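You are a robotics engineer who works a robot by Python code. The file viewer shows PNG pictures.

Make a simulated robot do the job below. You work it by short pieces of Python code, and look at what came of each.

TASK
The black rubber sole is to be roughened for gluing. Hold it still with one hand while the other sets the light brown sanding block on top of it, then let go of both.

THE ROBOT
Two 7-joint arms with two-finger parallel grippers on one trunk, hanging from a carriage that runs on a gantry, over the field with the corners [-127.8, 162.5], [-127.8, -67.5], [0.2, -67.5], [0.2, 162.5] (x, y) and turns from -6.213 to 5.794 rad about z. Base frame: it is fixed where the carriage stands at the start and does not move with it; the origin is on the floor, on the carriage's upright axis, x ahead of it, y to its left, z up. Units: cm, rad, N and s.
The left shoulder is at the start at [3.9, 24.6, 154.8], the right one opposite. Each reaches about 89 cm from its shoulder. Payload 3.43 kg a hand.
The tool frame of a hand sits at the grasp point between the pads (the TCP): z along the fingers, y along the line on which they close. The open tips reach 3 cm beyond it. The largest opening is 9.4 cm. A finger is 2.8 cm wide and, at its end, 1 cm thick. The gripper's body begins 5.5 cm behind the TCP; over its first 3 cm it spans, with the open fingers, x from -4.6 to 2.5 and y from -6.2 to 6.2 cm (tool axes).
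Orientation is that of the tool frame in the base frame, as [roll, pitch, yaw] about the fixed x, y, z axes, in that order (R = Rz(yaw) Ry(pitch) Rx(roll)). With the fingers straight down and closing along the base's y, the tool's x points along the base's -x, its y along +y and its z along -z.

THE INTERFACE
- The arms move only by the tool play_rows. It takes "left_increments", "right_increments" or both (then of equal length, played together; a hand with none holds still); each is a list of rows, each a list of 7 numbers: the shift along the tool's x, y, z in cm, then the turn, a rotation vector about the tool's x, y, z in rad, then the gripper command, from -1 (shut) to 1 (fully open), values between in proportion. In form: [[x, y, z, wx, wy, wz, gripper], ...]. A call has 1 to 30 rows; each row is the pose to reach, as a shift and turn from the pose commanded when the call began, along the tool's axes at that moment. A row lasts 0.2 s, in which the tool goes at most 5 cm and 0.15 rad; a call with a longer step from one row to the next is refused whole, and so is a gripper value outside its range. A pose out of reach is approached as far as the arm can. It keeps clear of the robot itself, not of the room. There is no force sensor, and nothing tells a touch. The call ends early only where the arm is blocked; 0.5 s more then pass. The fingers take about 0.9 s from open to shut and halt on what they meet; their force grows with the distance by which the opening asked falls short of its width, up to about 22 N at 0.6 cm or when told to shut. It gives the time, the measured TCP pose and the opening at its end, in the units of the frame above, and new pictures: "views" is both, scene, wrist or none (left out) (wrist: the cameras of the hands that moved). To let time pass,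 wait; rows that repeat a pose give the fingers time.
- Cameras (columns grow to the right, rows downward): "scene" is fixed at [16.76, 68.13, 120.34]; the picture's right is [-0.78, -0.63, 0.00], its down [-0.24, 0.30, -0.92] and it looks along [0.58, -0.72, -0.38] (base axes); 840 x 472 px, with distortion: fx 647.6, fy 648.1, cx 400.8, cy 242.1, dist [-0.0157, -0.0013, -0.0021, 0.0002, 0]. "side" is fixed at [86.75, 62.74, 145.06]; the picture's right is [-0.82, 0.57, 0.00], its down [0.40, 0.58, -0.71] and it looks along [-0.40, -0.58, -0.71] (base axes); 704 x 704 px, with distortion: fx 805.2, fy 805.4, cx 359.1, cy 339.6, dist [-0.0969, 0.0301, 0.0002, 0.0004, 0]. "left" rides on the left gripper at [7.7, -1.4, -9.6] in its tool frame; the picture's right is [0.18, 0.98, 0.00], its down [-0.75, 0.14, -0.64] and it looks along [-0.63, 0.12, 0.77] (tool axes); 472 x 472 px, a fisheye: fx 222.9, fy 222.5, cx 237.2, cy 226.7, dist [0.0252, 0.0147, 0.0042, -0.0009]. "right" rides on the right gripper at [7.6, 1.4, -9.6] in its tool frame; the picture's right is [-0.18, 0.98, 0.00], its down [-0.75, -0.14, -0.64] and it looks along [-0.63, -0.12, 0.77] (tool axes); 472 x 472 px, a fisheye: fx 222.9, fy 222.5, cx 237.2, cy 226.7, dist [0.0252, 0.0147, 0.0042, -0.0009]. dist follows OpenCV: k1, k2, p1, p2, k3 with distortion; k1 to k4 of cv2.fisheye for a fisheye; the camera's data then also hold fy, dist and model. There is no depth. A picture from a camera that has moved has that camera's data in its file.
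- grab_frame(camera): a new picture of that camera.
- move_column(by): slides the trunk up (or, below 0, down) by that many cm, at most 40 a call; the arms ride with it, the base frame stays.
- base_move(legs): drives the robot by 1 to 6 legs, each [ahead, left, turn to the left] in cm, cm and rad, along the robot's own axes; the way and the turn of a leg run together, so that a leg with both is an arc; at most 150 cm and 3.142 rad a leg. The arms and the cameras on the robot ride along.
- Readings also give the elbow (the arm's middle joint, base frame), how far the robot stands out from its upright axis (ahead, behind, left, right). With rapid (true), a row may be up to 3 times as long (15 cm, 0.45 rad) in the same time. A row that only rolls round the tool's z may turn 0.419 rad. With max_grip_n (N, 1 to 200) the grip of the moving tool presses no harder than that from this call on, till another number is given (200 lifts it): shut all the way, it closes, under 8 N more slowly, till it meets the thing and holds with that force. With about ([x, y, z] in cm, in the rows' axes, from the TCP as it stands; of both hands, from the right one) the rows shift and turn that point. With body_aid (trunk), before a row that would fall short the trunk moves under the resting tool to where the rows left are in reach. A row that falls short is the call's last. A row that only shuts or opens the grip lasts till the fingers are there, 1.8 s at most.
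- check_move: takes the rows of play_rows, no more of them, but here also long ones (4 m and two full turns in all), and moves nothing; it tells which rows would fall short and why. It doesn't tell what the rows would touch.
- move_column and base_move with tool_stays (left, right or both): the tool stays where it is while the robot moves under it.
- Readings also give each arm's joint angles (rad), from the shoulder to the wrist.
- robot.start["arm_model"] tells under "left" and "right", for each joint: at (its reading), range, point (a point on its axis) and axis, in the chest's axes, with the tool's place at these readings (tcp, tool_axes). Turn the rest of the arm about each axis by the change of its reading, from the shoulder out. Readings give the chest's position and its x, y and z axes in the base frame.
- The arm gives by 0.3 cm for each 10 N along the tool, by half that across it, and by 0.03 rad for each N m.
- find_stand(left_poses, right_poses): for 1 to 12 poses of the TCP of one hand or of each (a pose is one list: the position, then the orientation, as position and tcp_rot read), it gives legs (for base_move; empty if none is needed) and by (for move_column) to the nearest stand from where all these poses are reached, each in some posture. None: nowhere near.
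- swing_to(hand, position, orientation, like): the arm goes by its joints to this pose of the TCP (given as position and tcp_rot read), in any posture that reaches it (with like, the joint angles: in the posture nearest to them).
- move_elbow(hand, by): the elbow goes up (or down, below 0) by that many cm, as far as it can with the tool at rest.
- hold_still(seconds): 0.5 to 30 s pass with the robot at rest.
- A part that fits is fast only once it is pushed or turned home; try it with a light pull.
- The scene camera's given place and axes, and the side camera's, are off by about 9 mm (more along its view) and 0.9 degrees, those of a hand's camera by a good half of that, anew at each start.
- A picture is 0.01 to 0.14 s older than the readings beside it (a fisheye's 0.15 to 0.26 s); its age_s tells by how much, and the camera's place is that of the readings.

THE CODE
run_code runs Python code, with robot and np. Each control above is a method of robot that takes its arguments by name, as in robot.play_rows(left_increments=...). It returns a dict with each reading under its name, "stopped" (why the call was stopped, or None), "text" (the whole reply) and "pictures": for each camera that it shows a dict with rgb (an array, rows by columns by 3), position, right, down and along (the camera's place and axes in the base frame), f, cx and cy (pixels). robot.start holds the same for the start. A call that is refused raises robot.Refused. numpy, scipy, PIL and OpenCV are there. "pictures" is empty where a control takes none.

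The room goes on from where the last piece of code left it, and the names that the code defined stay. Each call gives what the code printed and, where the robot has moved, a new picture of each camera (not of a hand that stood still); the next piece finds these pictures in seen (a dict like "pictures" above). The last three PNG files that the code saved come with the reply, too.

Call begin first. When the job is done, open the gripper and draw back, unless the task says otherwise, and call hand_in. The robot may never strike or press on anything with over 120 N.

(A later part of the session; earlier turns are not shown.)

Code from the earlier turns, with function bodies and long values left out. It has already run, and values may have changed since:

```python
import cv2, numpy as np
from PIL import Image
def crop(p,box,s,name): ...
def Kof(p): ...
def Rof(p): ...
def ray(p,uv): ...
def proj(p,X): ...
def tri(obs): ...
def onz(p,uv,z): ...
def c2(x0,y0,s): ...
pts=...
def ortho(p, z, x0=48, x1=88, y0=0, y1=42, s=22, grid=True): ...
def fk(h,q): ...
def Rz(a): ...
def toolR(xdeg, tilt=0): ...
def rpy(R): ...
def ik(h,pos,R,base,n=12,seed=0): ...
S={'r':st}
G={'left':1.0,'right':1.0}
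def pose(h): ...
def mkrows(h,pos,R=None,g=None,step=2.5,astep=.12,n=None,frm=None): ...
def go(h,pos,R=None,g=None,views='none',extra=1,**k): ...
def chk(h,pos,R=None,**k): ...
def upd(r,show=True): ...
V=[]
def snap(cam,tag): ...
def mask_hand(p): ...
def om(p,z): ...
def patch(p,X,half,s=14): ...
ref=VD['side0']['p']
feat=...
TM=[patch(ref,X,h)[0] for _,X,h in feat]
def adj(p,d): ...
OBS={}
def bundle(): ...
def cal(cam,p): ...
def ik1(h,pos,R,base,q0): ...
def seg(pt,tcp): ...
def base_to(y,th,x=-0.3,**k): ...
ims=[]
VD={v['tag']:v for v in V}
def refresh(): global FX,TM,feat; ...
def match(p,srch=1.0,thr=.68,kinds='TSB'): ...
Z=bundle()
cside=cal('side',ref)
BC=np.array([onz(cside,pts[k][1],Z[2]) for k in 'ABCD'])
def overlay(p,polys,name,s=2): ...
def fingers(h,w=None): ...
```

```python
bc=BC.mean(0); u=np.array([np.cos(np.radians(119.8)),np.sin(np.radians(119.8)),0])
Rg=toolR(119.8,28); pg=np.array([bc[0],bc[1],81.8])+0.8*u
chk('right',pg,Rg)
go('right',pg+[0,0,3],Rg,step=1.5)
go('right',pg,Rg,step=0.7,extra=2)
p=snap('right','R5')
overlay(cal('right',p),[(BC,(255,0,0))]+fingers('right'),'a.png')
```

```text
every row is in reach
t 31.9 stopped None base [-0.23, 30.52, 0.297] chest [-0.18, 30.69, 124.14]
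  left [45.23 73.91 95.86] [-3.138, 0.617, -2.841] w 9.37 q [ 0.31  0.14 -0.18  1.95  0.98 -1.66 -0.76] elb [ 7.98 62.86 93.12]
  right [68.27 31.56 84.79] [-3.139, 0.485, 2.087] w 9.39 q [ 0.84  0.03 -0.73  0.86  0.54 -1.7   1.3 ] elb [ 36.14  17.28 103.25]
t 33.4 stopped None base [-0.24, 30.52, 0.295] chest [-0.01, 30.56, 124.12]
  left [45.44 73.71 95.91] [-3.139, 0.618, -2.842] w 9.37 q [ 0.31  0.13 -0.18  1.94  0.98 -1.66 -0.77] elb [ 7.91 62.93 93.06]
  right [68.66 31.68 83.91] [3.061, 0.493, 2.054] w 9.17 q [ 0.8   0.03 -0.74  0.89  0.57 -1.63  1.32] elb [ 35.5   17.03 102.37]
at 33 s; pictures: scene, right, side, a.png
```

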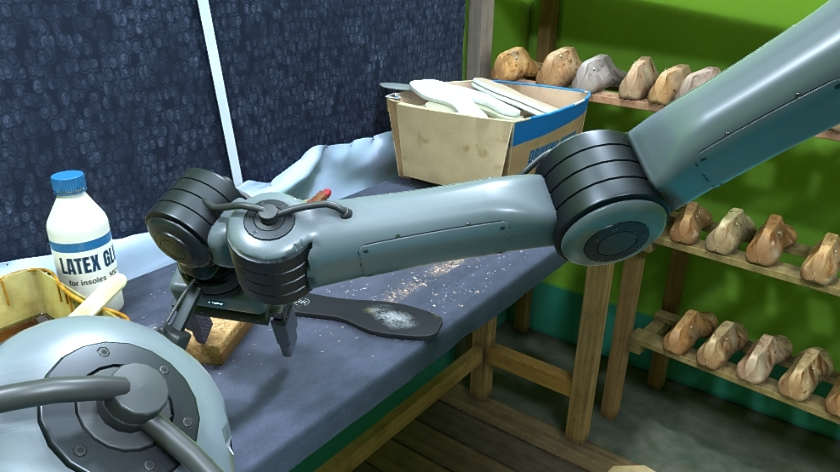

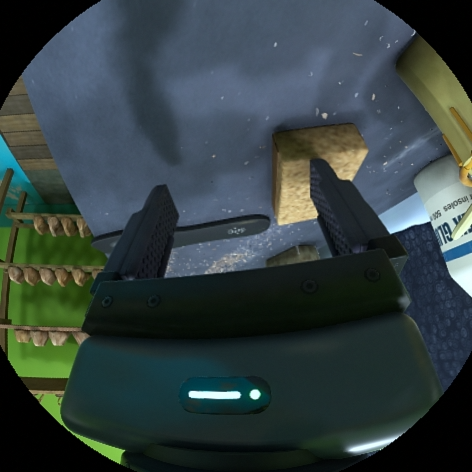

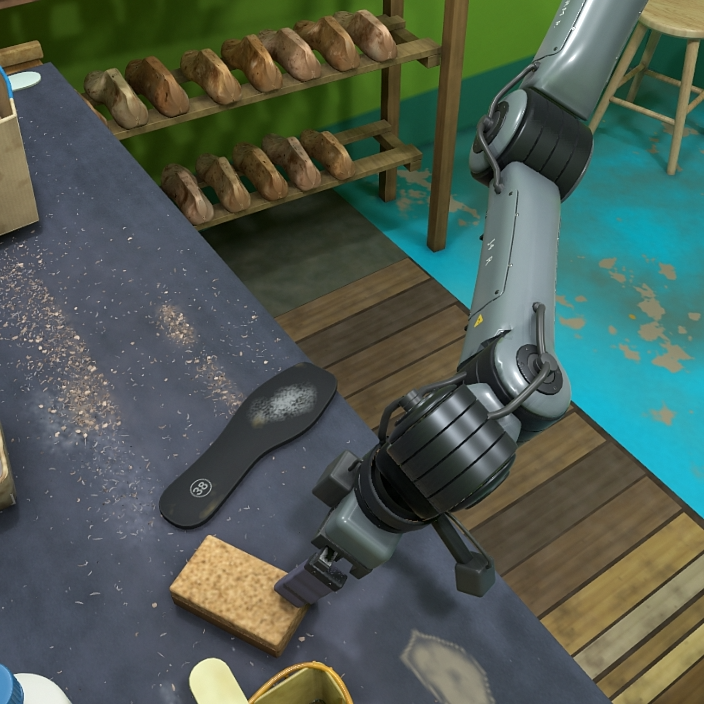

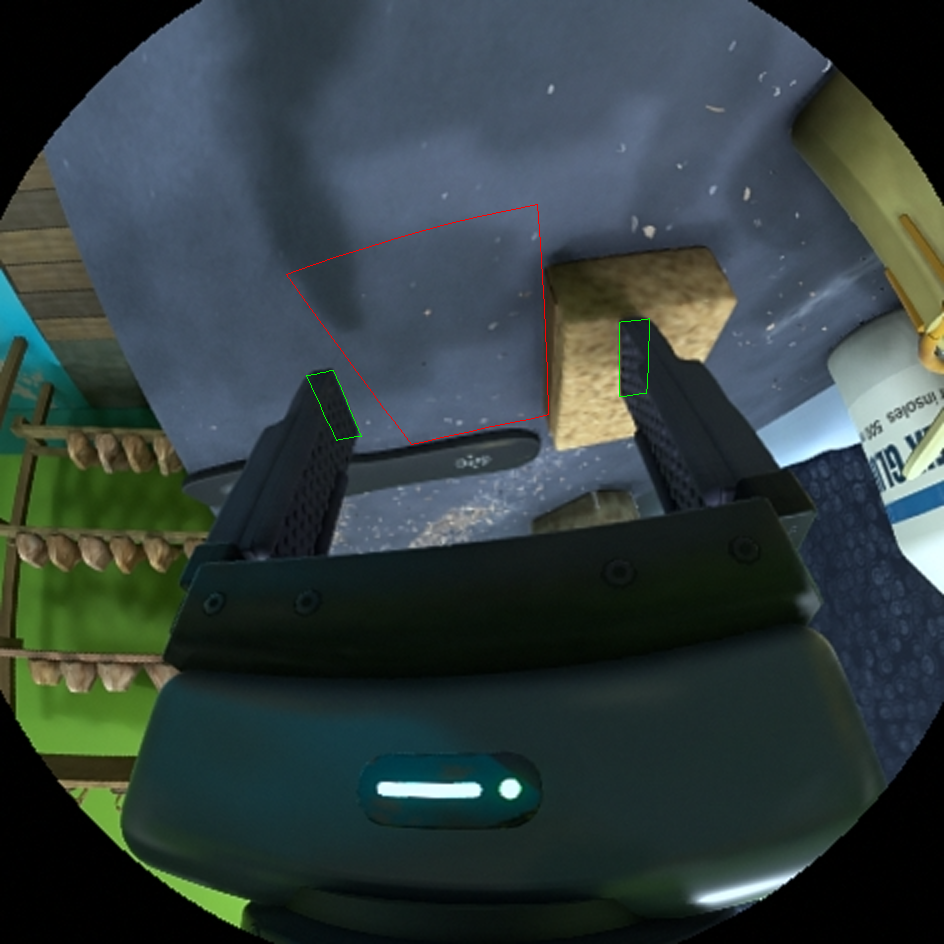

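```python
go('right',pg+[0,0,7],Rg,frm=(pg,Rg),step=1.2,extra=2)
p=snap('right','R6'); s1=snap('side','side1'); c1=snap('scene','scene1')
Image.fromarray(np.hstack([ortho(cal('side',s1),Z[2],x0=56,x1=92,y0=10,y1=48,s=20),ortho(cal('right',p),Z[2],x0=56,x1=92,y0=10,y1=48,s=20)])).save('a.png')
```

```text
t 35.1 stopped None base [-0.23, 30.52, 0.297] chest [-0.11, 30.72, 124.07]
  left [45.27 73.82 96.1 ] [-3.14, 0.616, -2.841] w 9.37 q [ 0.31  0.14 -0.18  1.95  0.98 -1.66 -0.76] elb [ 8.1  63.17 92.98]
  right [68.2  31.26 88.77] [3.139, 0.495, 2.096] w 9.39 q [ 0.86  0.08 -0.78  0.97  0.56 -1.82  1.27] elb [ 36.99  16.04 103.73]
at 35 s; pictures: scene, right, side, a.png
```

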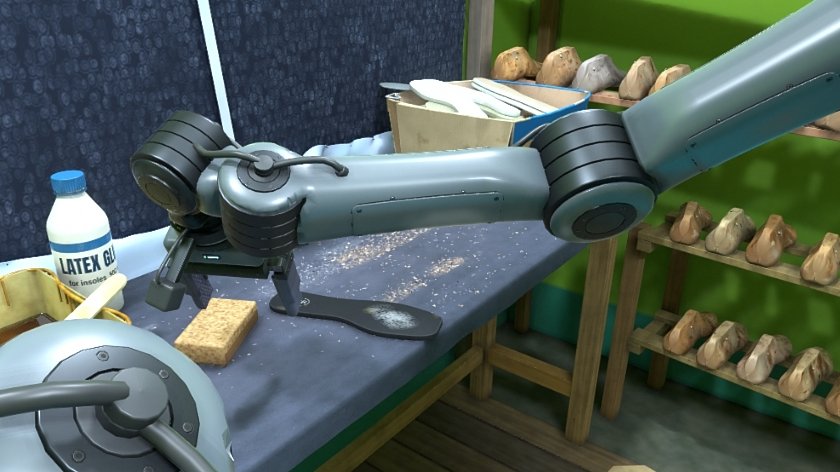

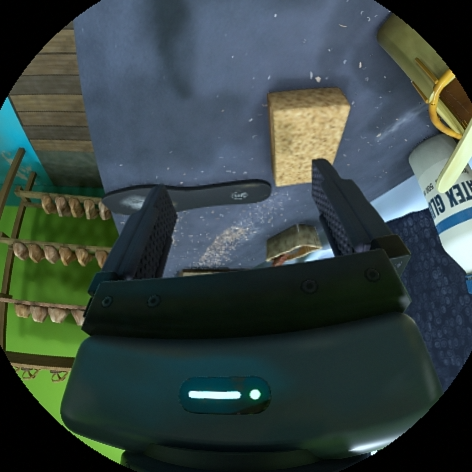

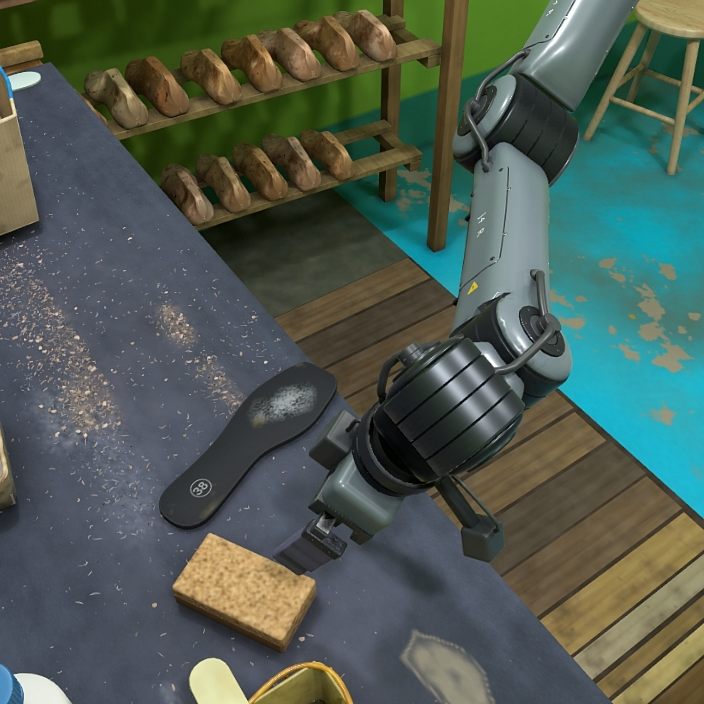

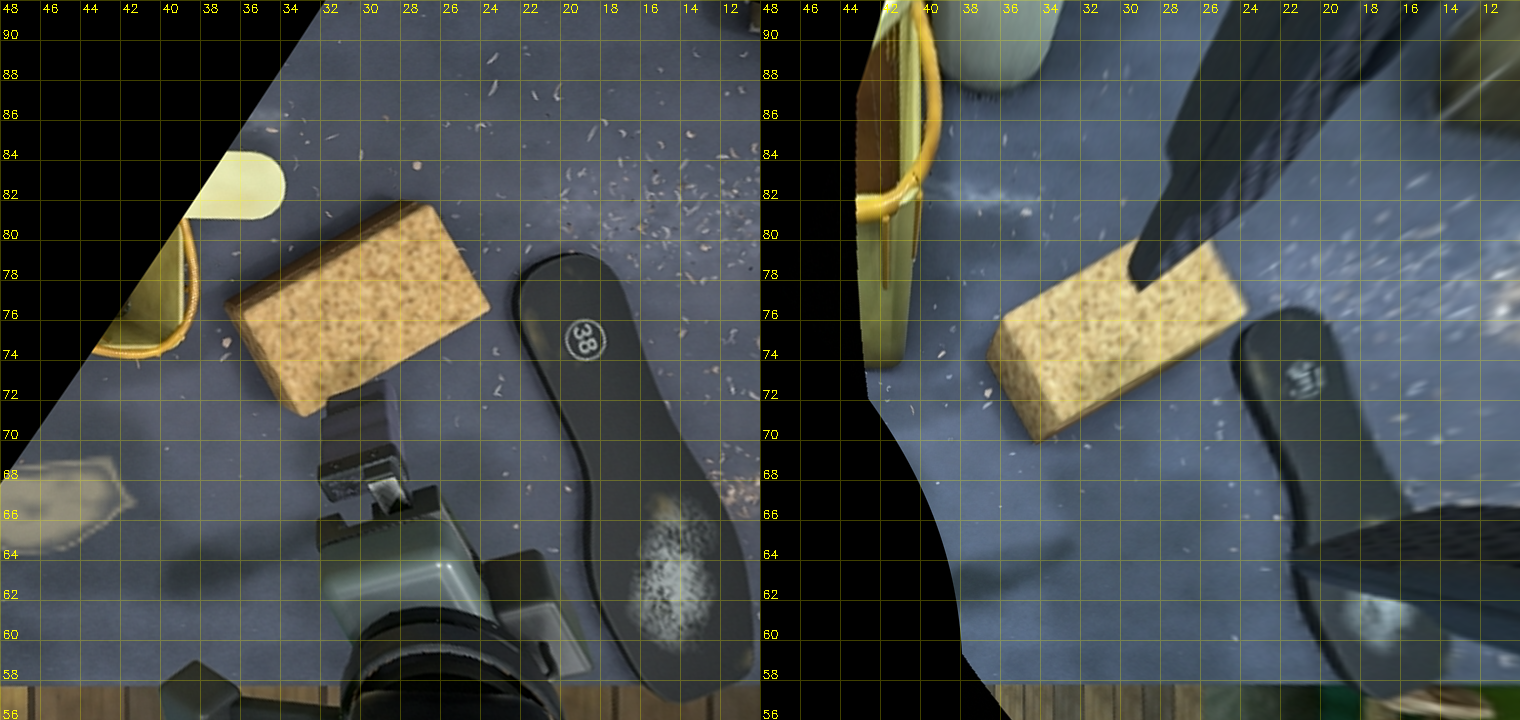

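```python
VD={v['tag']:v for v in V}
def cv_(t): return cal(VD[t]['cam'],VD[t]['p'])
def cropa(t,box,s):
    im=Image.fromarray(VD[t]['p']['rgb']).crop(box); return np.array(im.resize((im.width*s,im.height*s),Image.BICUBIC))
Image.fromarray(np.hstack([cropa('scene0',(0,250,160,450),4),cropa('L3',(330,60,472,260),4)])).save('a.png')
Image.fromarray(cropa('side1',(150,510,380,704),5)).save('b.png')
Image.fromarray(np.hstack([cropa('L2',(310,130,470,270),5),cropa('R2',(320,120,472,260),5)])).save('c.png')
```

```text
at 35 s; pictures: a.png, b.png, c.png
```

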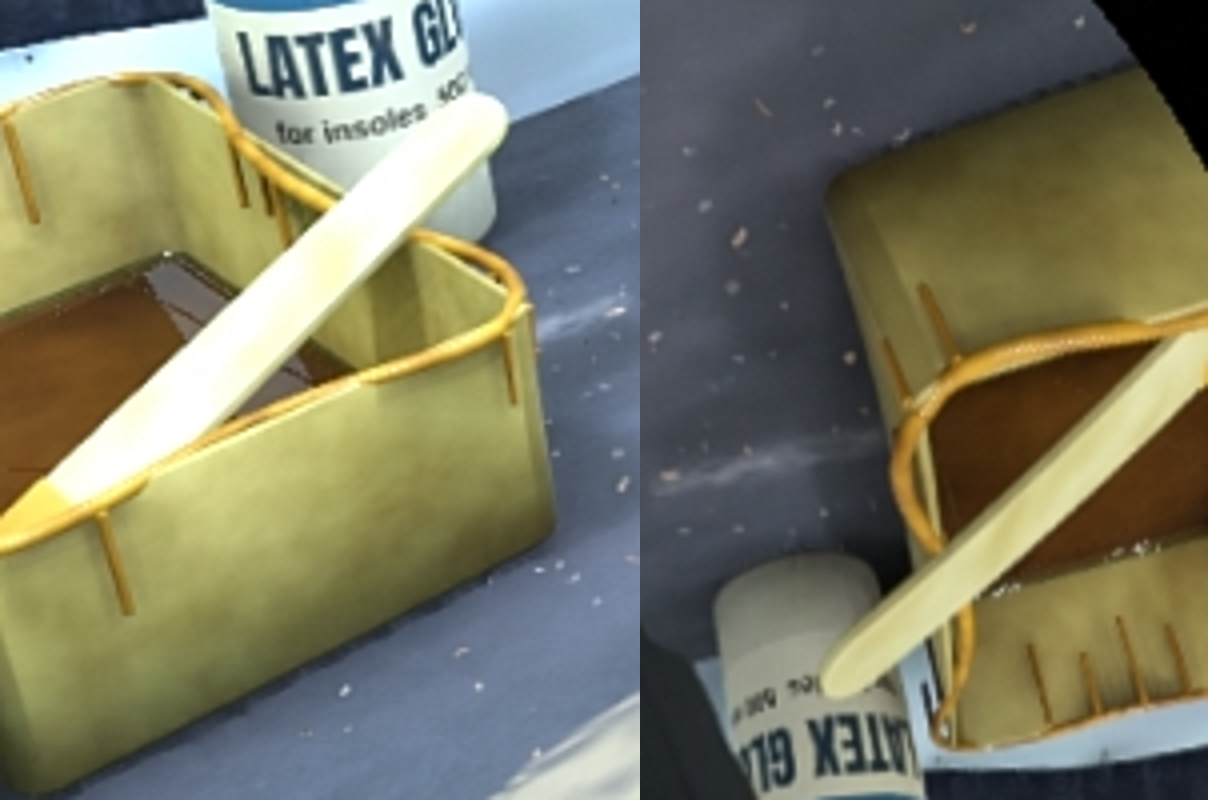

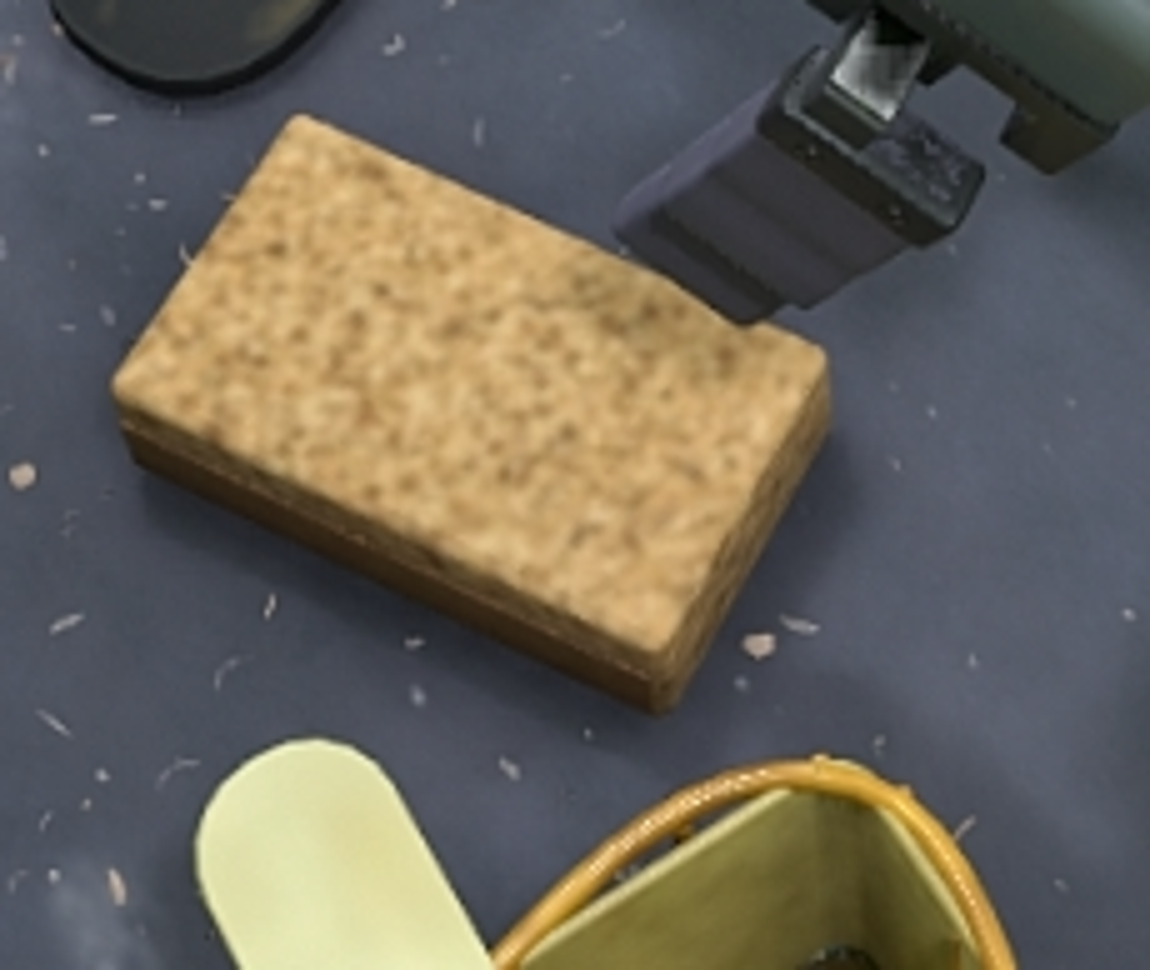

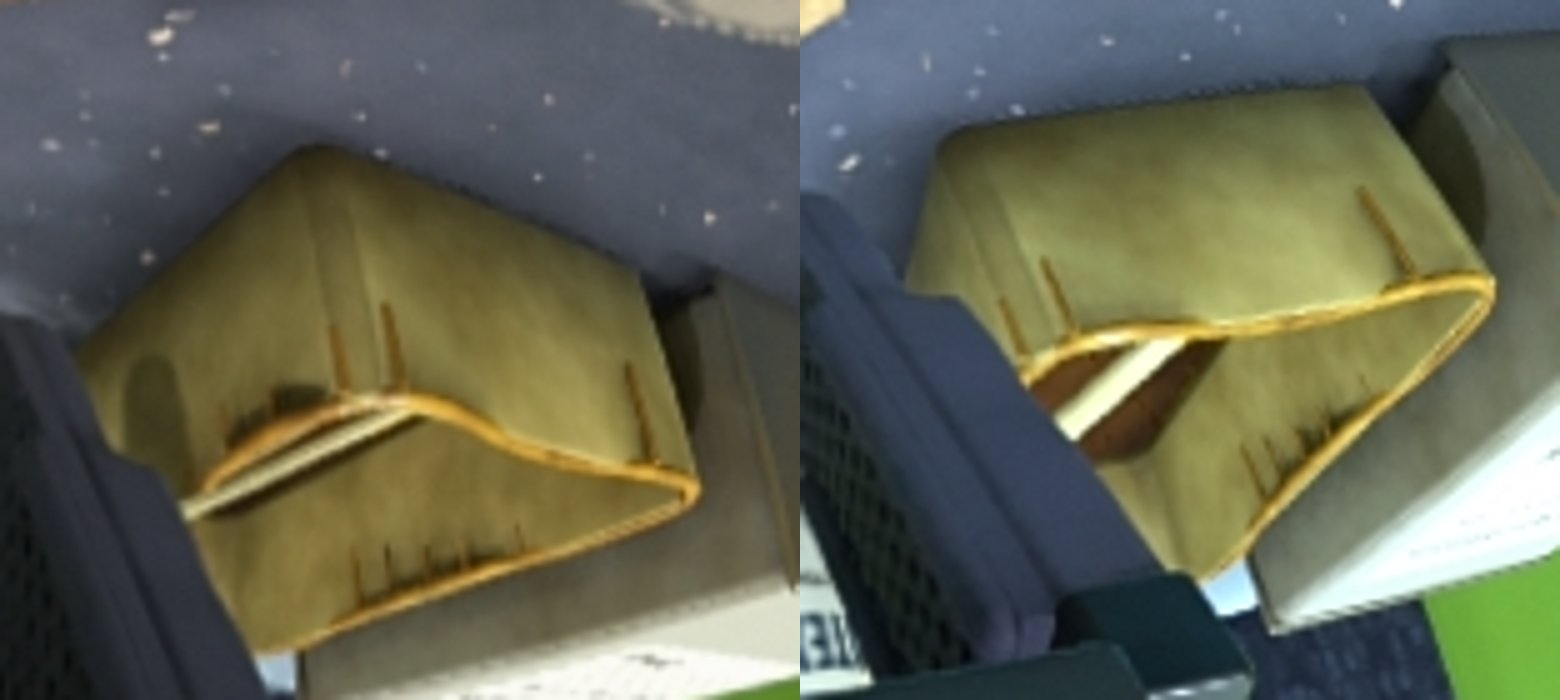

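```python
a_=c2(0,250,4); b_=lambda u,v:c2(330,60,4)(u-640,v); s_=c2(150,510,5); l2=c2(310,130,5)
print('spatula tip',*tri([(cv_('scene0'),a_(498,103)),(cv_('L3'),b_(828,693)),(cv_('side1'),s_(255,752))]))
print('rim drip',*tri([(cv_('scene0'),a_(505,332)),(cv_('L3'),b_(953,365)),(cv_('side1'),s_(900,790)),(cv_('L2'),l2(397,392))]))
print('rim drip2',*tri([(cv_('L3'),b_(910,405)),(cv_('side1'),s_(820,758)),(cv_('L2'),l2(342,395))]))
print('tub foot',onz(cv_('L3'),b_(830,185),Z[0]))
BC=np.array([onz(cv_('side1'),s_(*uv),Z[2]) for uv in [(298,112),(110,385),(660,658),(830,350)]]); bc=BC.mean(0)
d=(BC[2]+BC[3]-BC[0]-BC[1])/2; print(BC,bc,np.degrees(np.arctan2(d[1],d[0])))
print('38 now',onz(cv_('side1'),pts['38'][1],Z[1]))
Image.fromarray(ortho(cv_('side1'),Z[1],x0=52,x1=84,y0=4,y1=26,s=36)).save('a.png')
```

```text
spatula tip [83.07 36.81 87.57] [0.1  0.1  0.07]
rim drip [75.22 41.52 85.09] [0.07 0.14 0.06 0.21]
rim drip2 [75.94 40.45 85.14] [0.12 0.05 0.16]
tub foot [75.98 40.97 77.81]
[[76.55 23.49 80.71]
 [81.76 26.48 80.71]
 [76.38 35.98 80.71]
 [71.09 32.86 80.71]] [76.44 29.7  80.71] 119.89655171534201
38 now [74.62 17.33 78.63]
at 35 s; pictures: a.png
```

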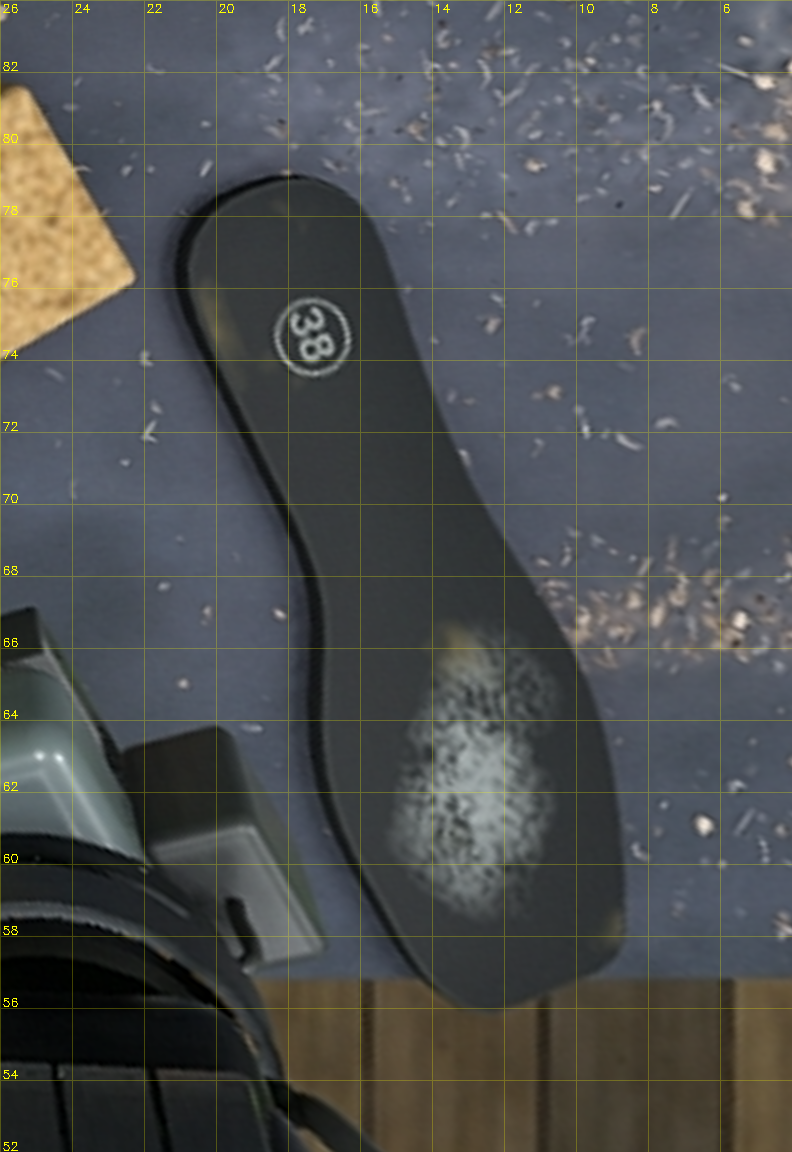

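```python
go('right',[68.2,29.5,90],toolR(125,25))
base_to(34,0.5,tool_stays='right')
u=np.array([np.cos(np.radians(119.9)),np.sin(np.radians(119.9)),0])
Rg=toolR(119.9,25); pg=np.array([bc[0],bc[1],81.8])+0.6*u
chk('right',pg,Rg)
go('right',pg+[0,0,6.5],Rg,g=0.82,step=1.5,extra=3)
p=snap('right','R7')
overlay(cal('right',p),[(BC,(255,0,0))]+fingers('right'),'a.png')
```

```text
t 36.0 stopped None base [-0.23, 30.53, 0.297] chest [-0.11, 30.73, 124.08]
  left [45.27 73.85 96.1 ] [-3.14, 0.616, -2.841] w 9.37 q [ 0.31  0.14 -0.18  1.95  0.98 -1.66 -0.76] elb [ 8.1  63.17 92.98]
  right [68.32 29.67 90.04] [3.139, 0.434, 2.179] w 9.39 q [ 0.81  0.13 -0.69  1.11  0.54 -1.84  1.17] elb [ 36.74  13.69 102.44]
t 39.1 stopped None base [-0.02, 34.26, 0.502] chest [-0.27, 34.19, 124.1]
  left [35.52 85.51 95.84] [-3.138, 0.615, -2.64] w 9.37 q [ 0.31  0.13 -0.18  1.95  0.98 -1.66 -0.77] elb [ 1.08 67.46 93.04]
  right [68.27 29.44 90.05] [3.139, 0.432, 2.181] w 9.39 q [ 0.6   0.46 -0.55  1.45  0.62 -1.96  1.12] elb [ 39.04  12.03 100.01]
every row is in reach
t 40.9 stopped None base [-0.02, 34.26, 0.502] chest [-0.26, 34.19, 124.1]
  left [35.56 85.48 95.84] [-3.14, 0.615, -2.64] w 9.37 q [ 0.31  0.14 -0.18  1.95  0.98 -1.66 -0.76] elb [ 1.08 67.46 93.04]
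  right [75.96 30.37 88.26] [3.14, 0.434, 2.094] w 8.58 q [ 0.81  0.29 -0.45  0.96  0.55 -1.73  1.12] elb [ 41.49  19.19 103.14]
at 41 s; pictures: scene, right, left, side, a.png
```

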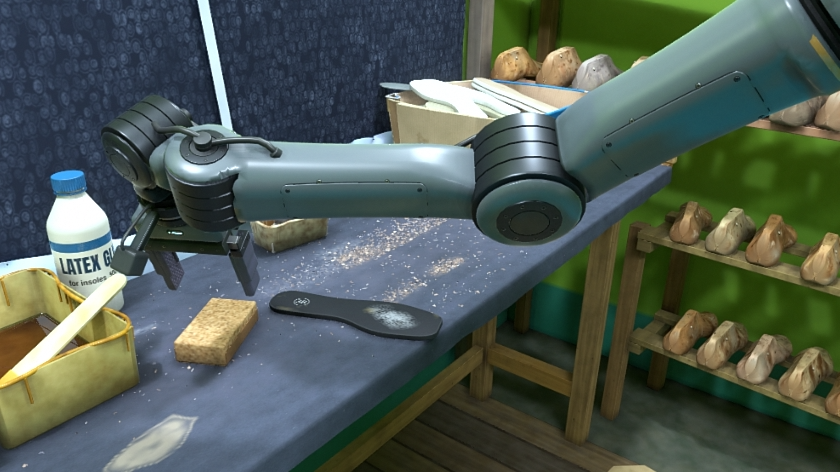

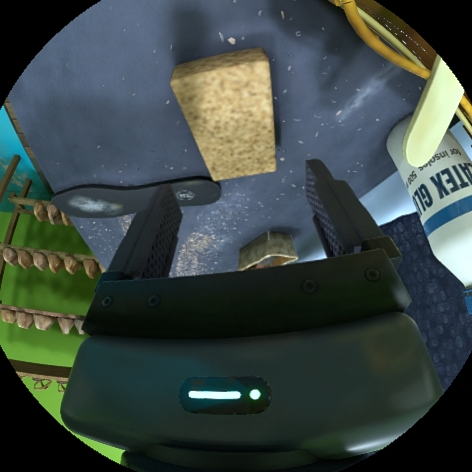

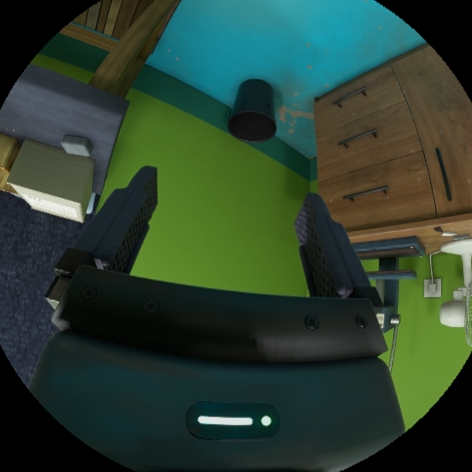

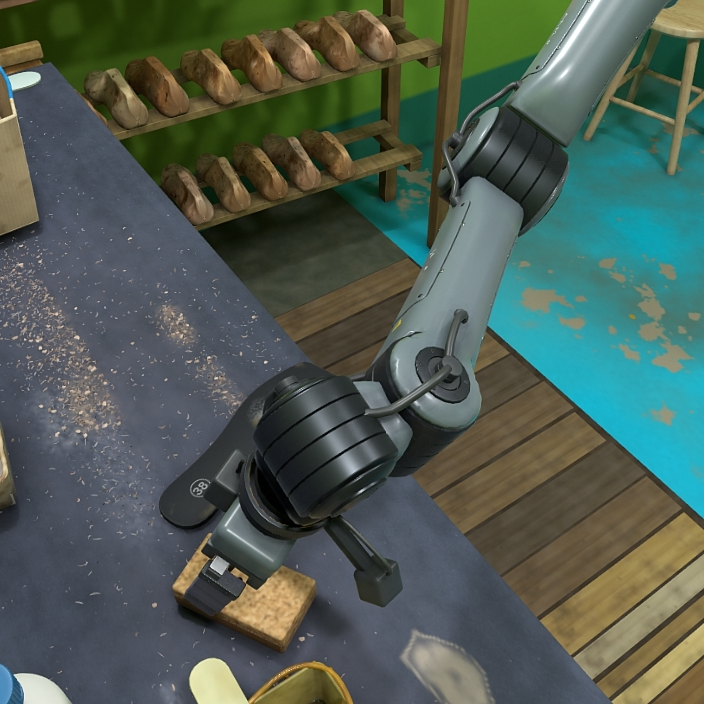

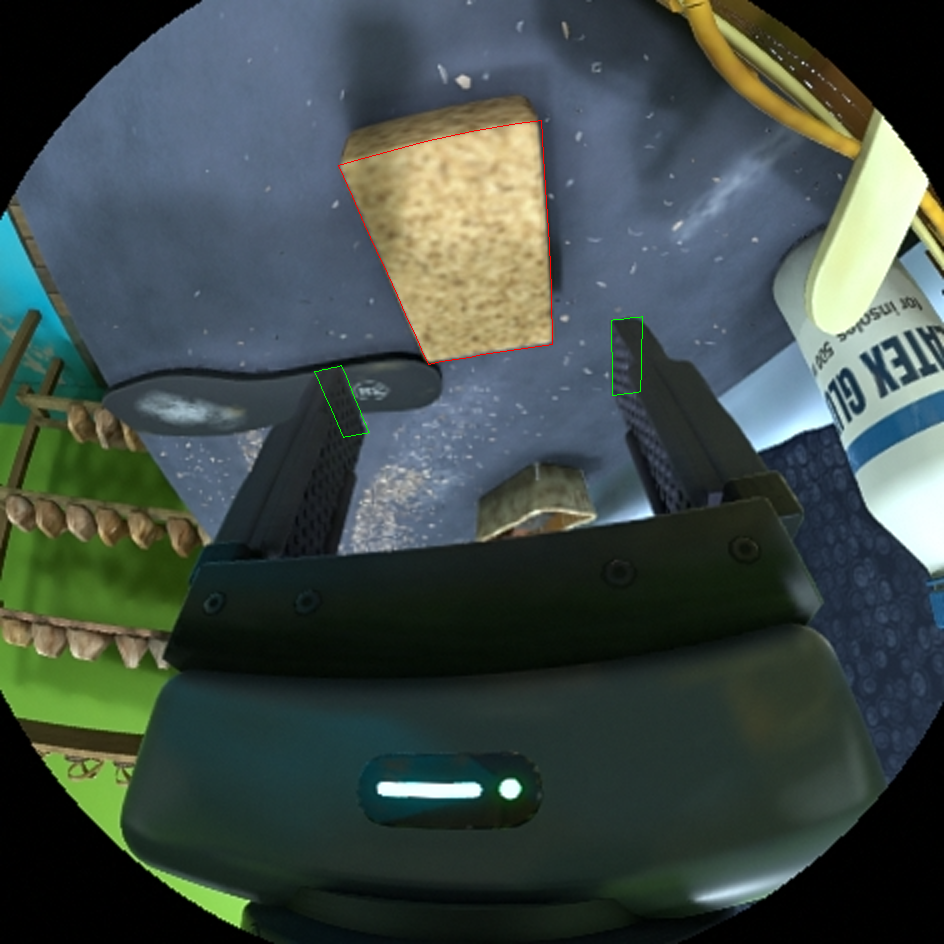

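```python
print('cam cube',*tri([(cv_('side0'),(378,582)),(cv_('scene0'),(129,259))]))
go('right',pg+[0,0,2.9],Rg,step=1.0,extra=3)
p=snap('right','R8')
overlay(cal('right',p),[(BC,(255,0,0))]+fingers('right'),'a.png')
```

```text
cam cube [71.16 41.81 94.9 ] [0.07 0.07]
t 42.4 stopped None base [-0.02, 34.26, 0.502] chest [-0.26, 34.18, 124.1]
  left [35.56 85.48 95.84] [-3.14, 0.615, -2.64] w 9.37 q [ 0.31  0.14 -0.18  1.95  0.98 -1.66 -0.76] elb [ 1.08 67.46 93.04]
  right [76.16 30.1  84.75] [3.14, 0.434, 2.094] w 8.58 q [ 0.79  0.25 -0.41  0.86  0.54 -1.62  1.13] elb [ 40.85  20.23 102.88]
at 42 s; pictures: scene, right, side, a.png
```

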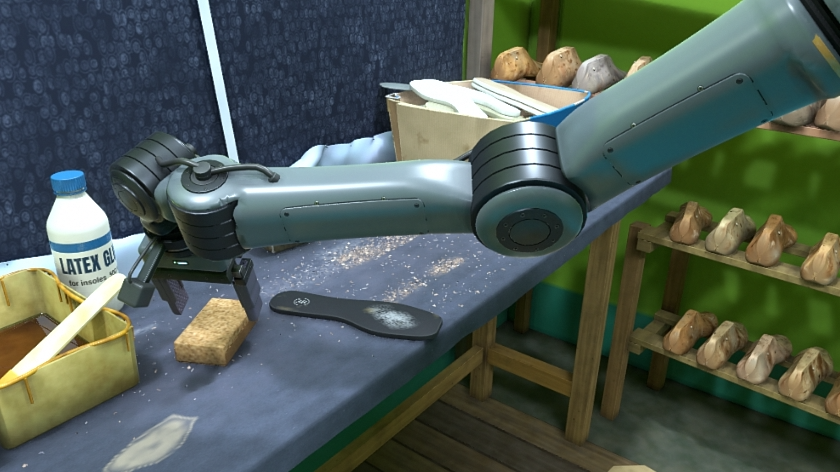

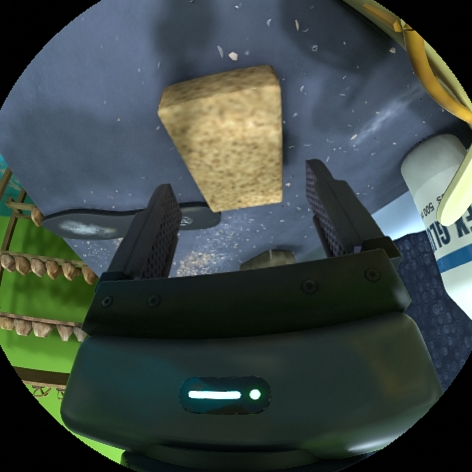

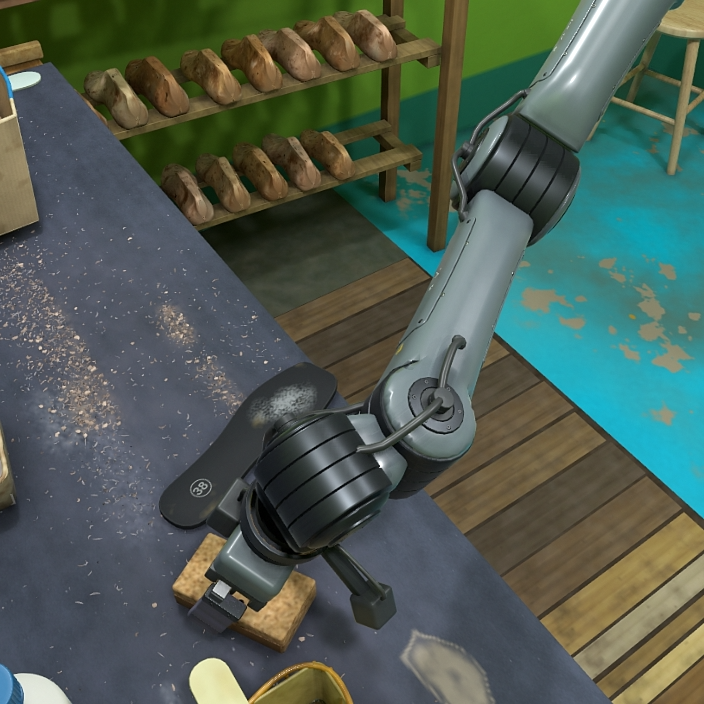

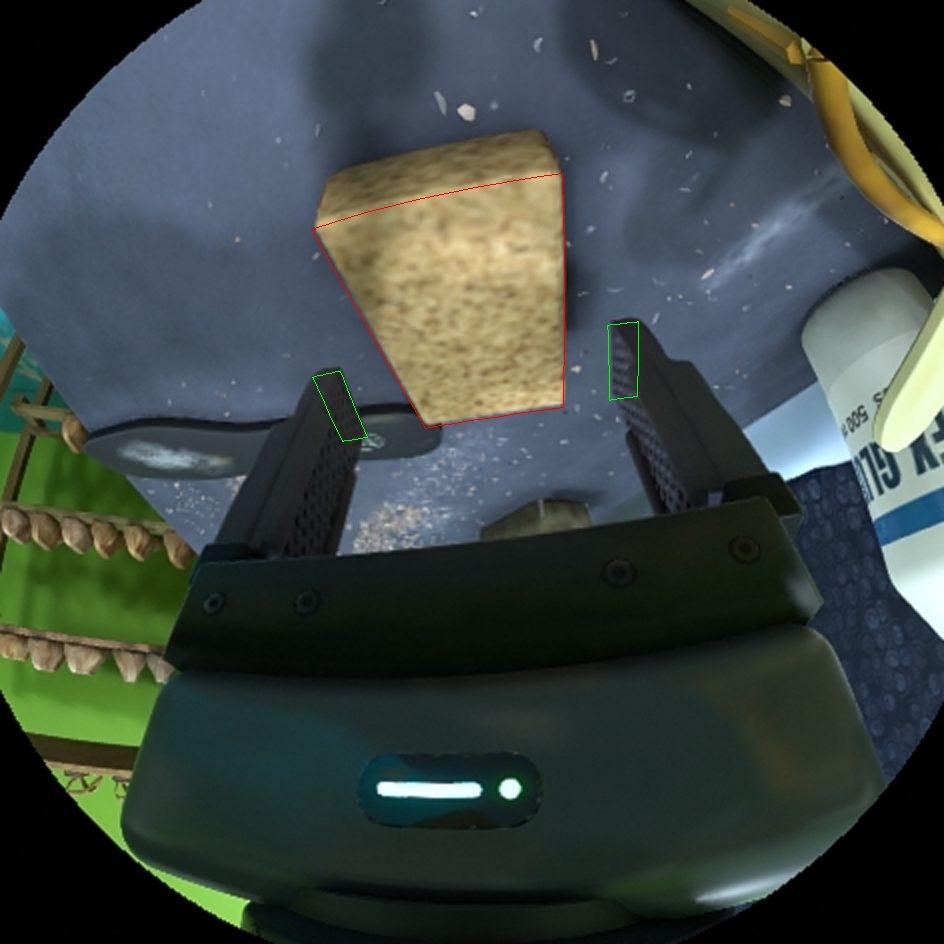

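```python
for dz in (1.9,1.0,0.0):
    go('right',pg+[0,0,dz],Rg,step=0.5,extra=1)
    e=pose('right')[0]-(pg+[0,0,dz]); print('err',e)
    if abs(e[2])>0.35: break
p=snap('right','R9')
overlay(cal('right',p),[(BC,(255,0,0))]+fingers('right'),'a.png')
```

```text
t 43.8 stopped None base [-0.02, 34.26, 0.502] chest [-0.26, 34.18, 124.1]
  left [35.56 85.48 95.84] [-3.14, 0.615, -2.64] w 9.37 q [ 0.31  0.14 -0.18  1.95  0.98 -1.66 -0.76] elb [ 1.08 67.46 93.04]
  right [76.33 30.21 83.74] [3.14, 0.443, 2.091] w 8.58 q [ 0.79  0.24 -0.41  0.83  0.53 -1.59  1.14] elb [ 40.87  20.51 103.09]
err [ 0.19 -0.01  0.04]
t 44.5 stopped None base [-0.02, 34.26, 0.502] chest [-0.25, 34.19, 124.1]
  left [35.57 85.49 95.85] [-3.14, 0.615, -2.64] w 9.37 q [ 0.31  0.14 -0.18  1.95  0.98 -1.66 -0.76] elb [ 1.08 67.46 93.04]
  right [76.13 30.16 82.81] [-3.133, 0.433, 2.097] w 8.58 q [ 0.79  0.23 -0.39  0.81  0.53 -1.58  1.14] elb [ 40.55  21.11 102.78]
err [-0.01 -0.06  0.01]
t 45.4 stopped None base [-0.02, 34.26, 0.502] chest [-0.26, 34.18, 124.1]
  left [35.56 85.48 95.84] [-3.14, 0.615, -2.64] w 9.37 q [ 0.31  0.14 -0.18  1.95  0.98 -1.66 -0.76] elb [ 1.08 67.46 93.04]
  right [76.19 30.12 81.8 ] [-3.141, 0.433, 2.093] w 8.58 q [ 0.79  0.22 -0.38  0.78  0.52 -1.54  1.15] elb [ 40.53  21.53 102.45]
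err [ 0.05 -0.1   0.  ]
at 45 s; pictures: scene, right, side, a.png
```

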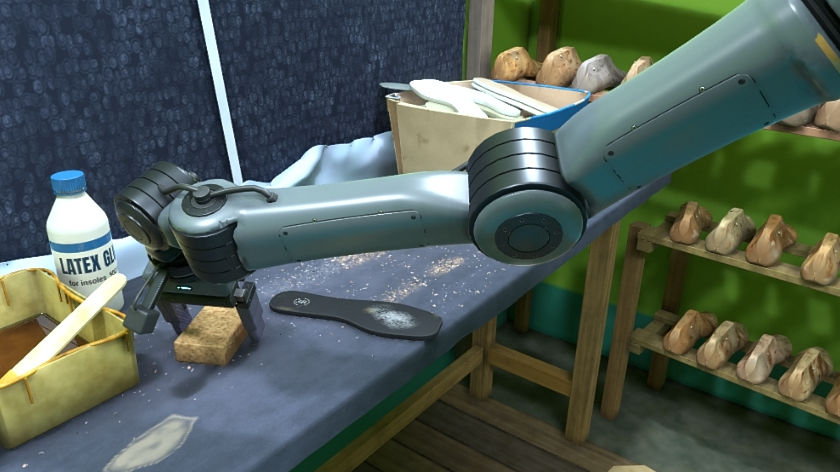

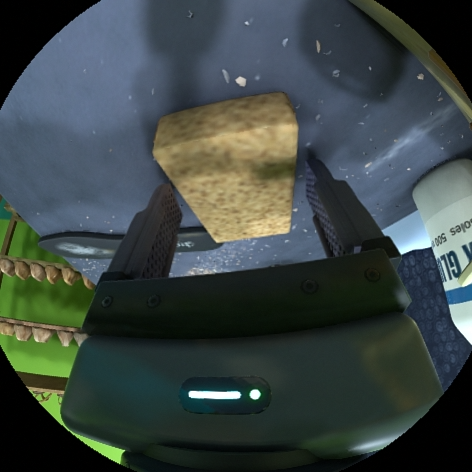

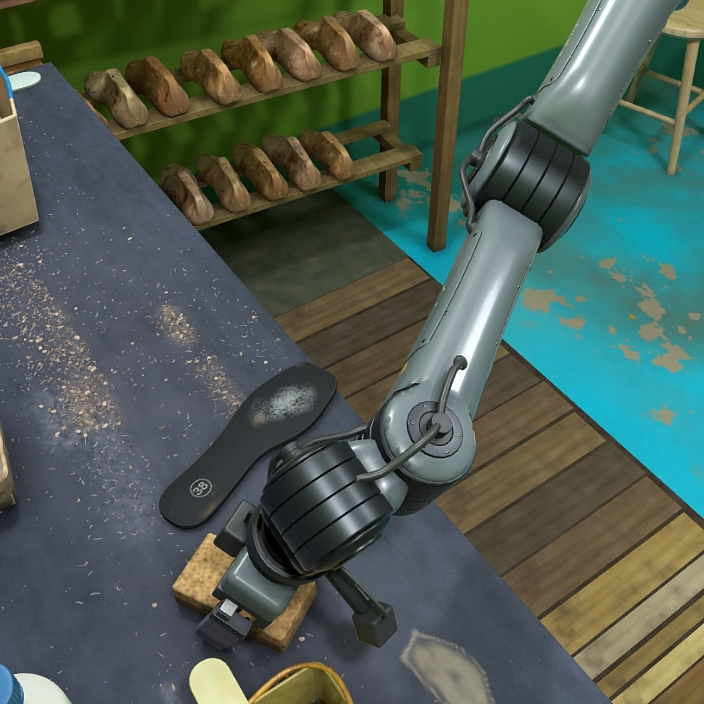

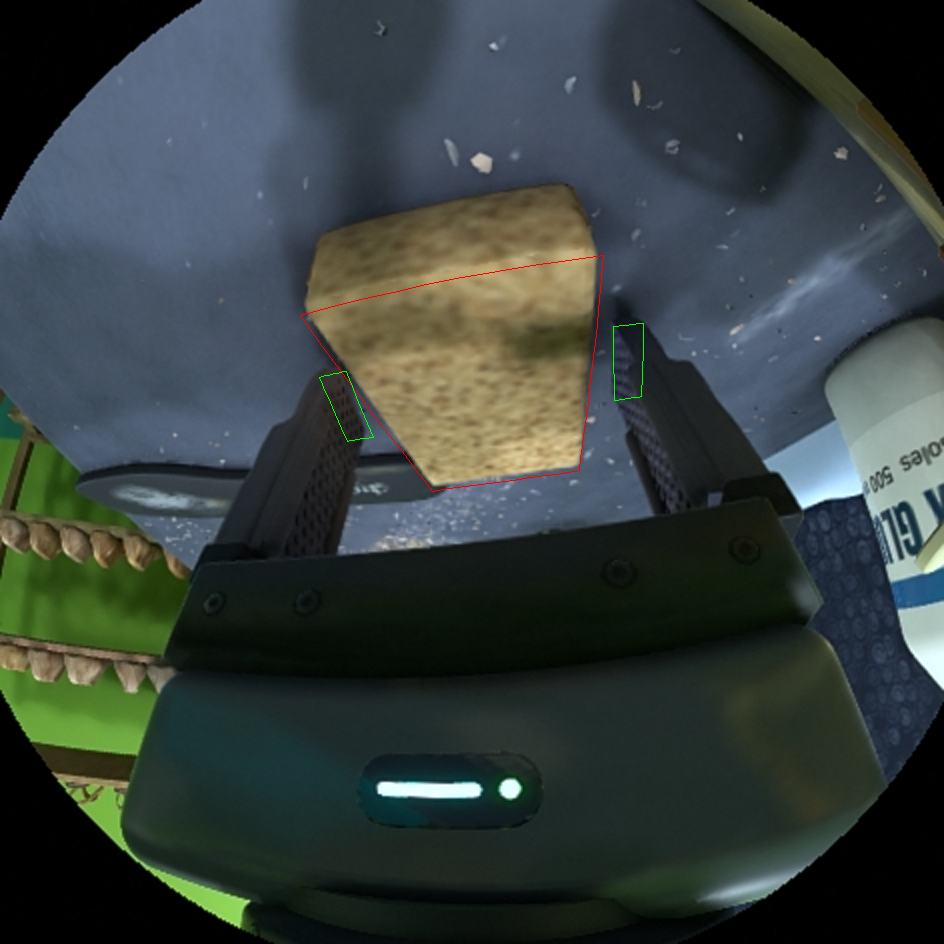

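```python
def grip(h,gs,**k):
    G[h]=gs[-1]
    return upd(robot.play_rows(**{h+'_increments':[[0,0,0,0,0,0,float(g)] for g in gs]},views='none',**k))
grip('right',[.6,.45,.3,.15,-1,-1,-1],max_grip_n=20)
GP=pose('right'); pgr=snap('right','R10')
print('grasp pose',GP[0])
if 5.3<S['r']['right_width']<6.4:
    go('right',GP[0]+[-.5,-.3,2.5],Rg,step=.8)
    go('right',[69,28,88.5],Rg,step=1.5,extra=2)
p=snap('right','R11')
Image.fromarray(np.hstack([pgr['rgb'],p['rgb']])).save('a.png')
```

```text
t 47.8 stopped None base [-0.02, 34.26, 0.502] chest [-0.26, 34.18, 124.1]
  left [35.56 85.48 95.84] [-3.14, 0.615, -2.64] w 9.37 q [ 0.31  0.14 -0.18  1.95  0.98 -1.66 -0.76] elb [ 1.08 67.46 93.04]
  right [76.15 30.2  81.7 ] [3.14, 0.437, 2.095] w 6.53 q [ 0.79  0.22 -0.38  0.78  0.52 -1.53  1.15] elb [ 40.53  21.53 102.45]
grasp pose [76.15 30.2  81.7 ]
at 48 s; pictures: scene, right, side, a.png
```

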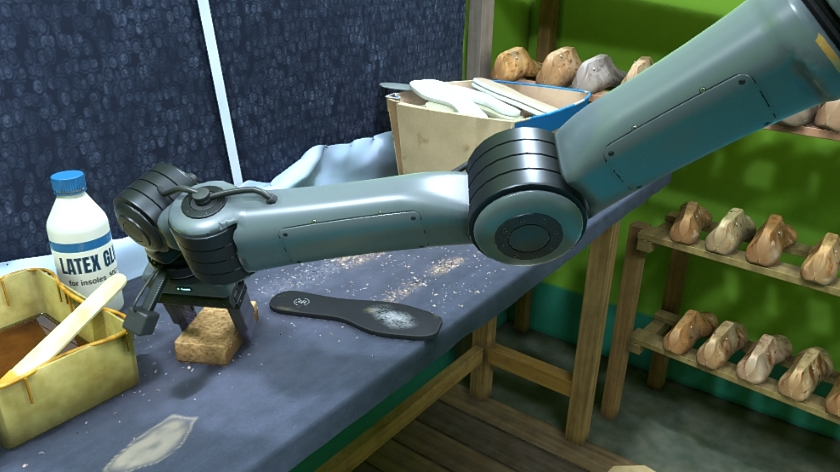

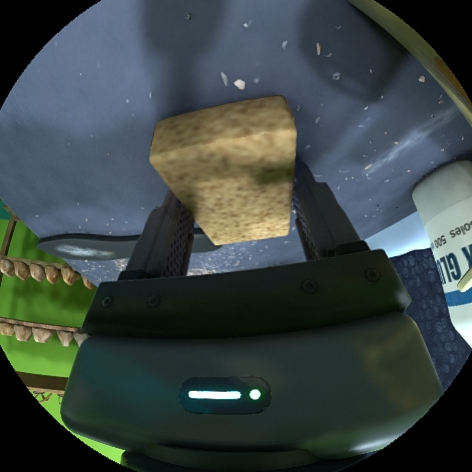

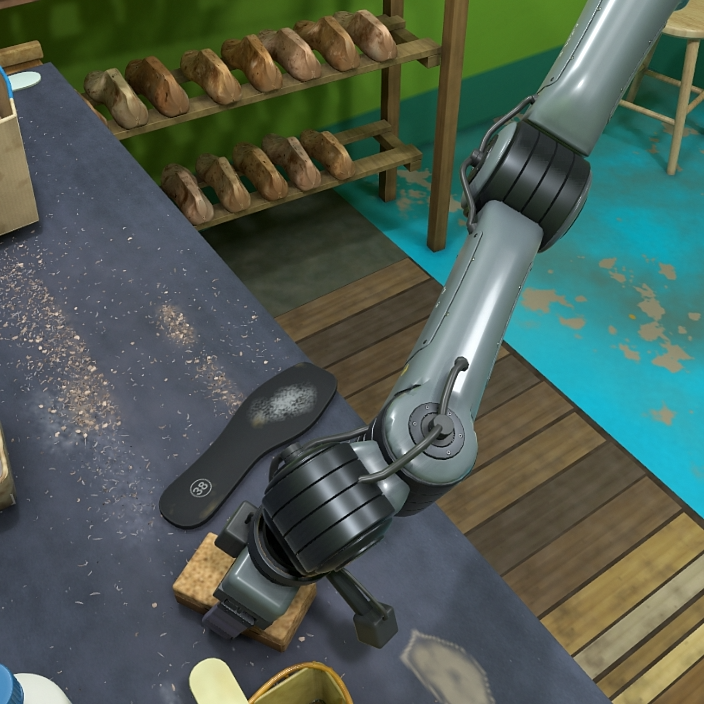

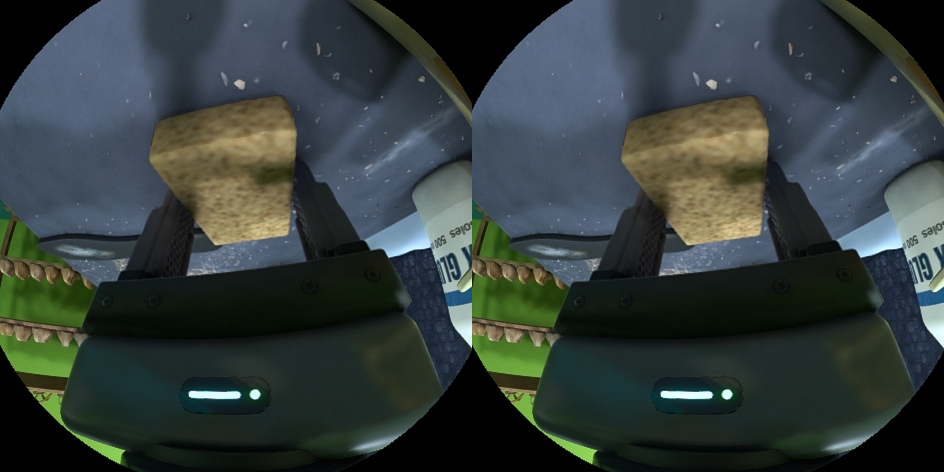

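```python
go('right',GP[0]+[-.5,-.3,2.5],Rg,step=.8,extra=3)
p=snap('right','R11')
Image.fromarray(np.hstack([pgr['rgb'],p['rgb']])).resize((1888,944),Image.BICUBIC).save('a.png')
```

```text
t 49.4 stopped None base [-0.02, 34.26, 0.502] chest [-0.26, 34.18, 124.1]
  left [35.56 85.47 95.84] [-3.14, 0.615, -2.64] w 9.37 q [ 0.31  0.14 -0.18  1.95  0.98 -1.66 -0.76] elb [ 1.08 67.46 93.04]
  right [75.58 29.98 84.35] [3.14, 0.439, 2.085] w 6.53 q [ 0.77  0.26 -0.42  0.89  0.56 -1.64  1.13] elb [ 40.76  19.77 102.18]
at 49 s; pictures: scene, right, side, a.png
```

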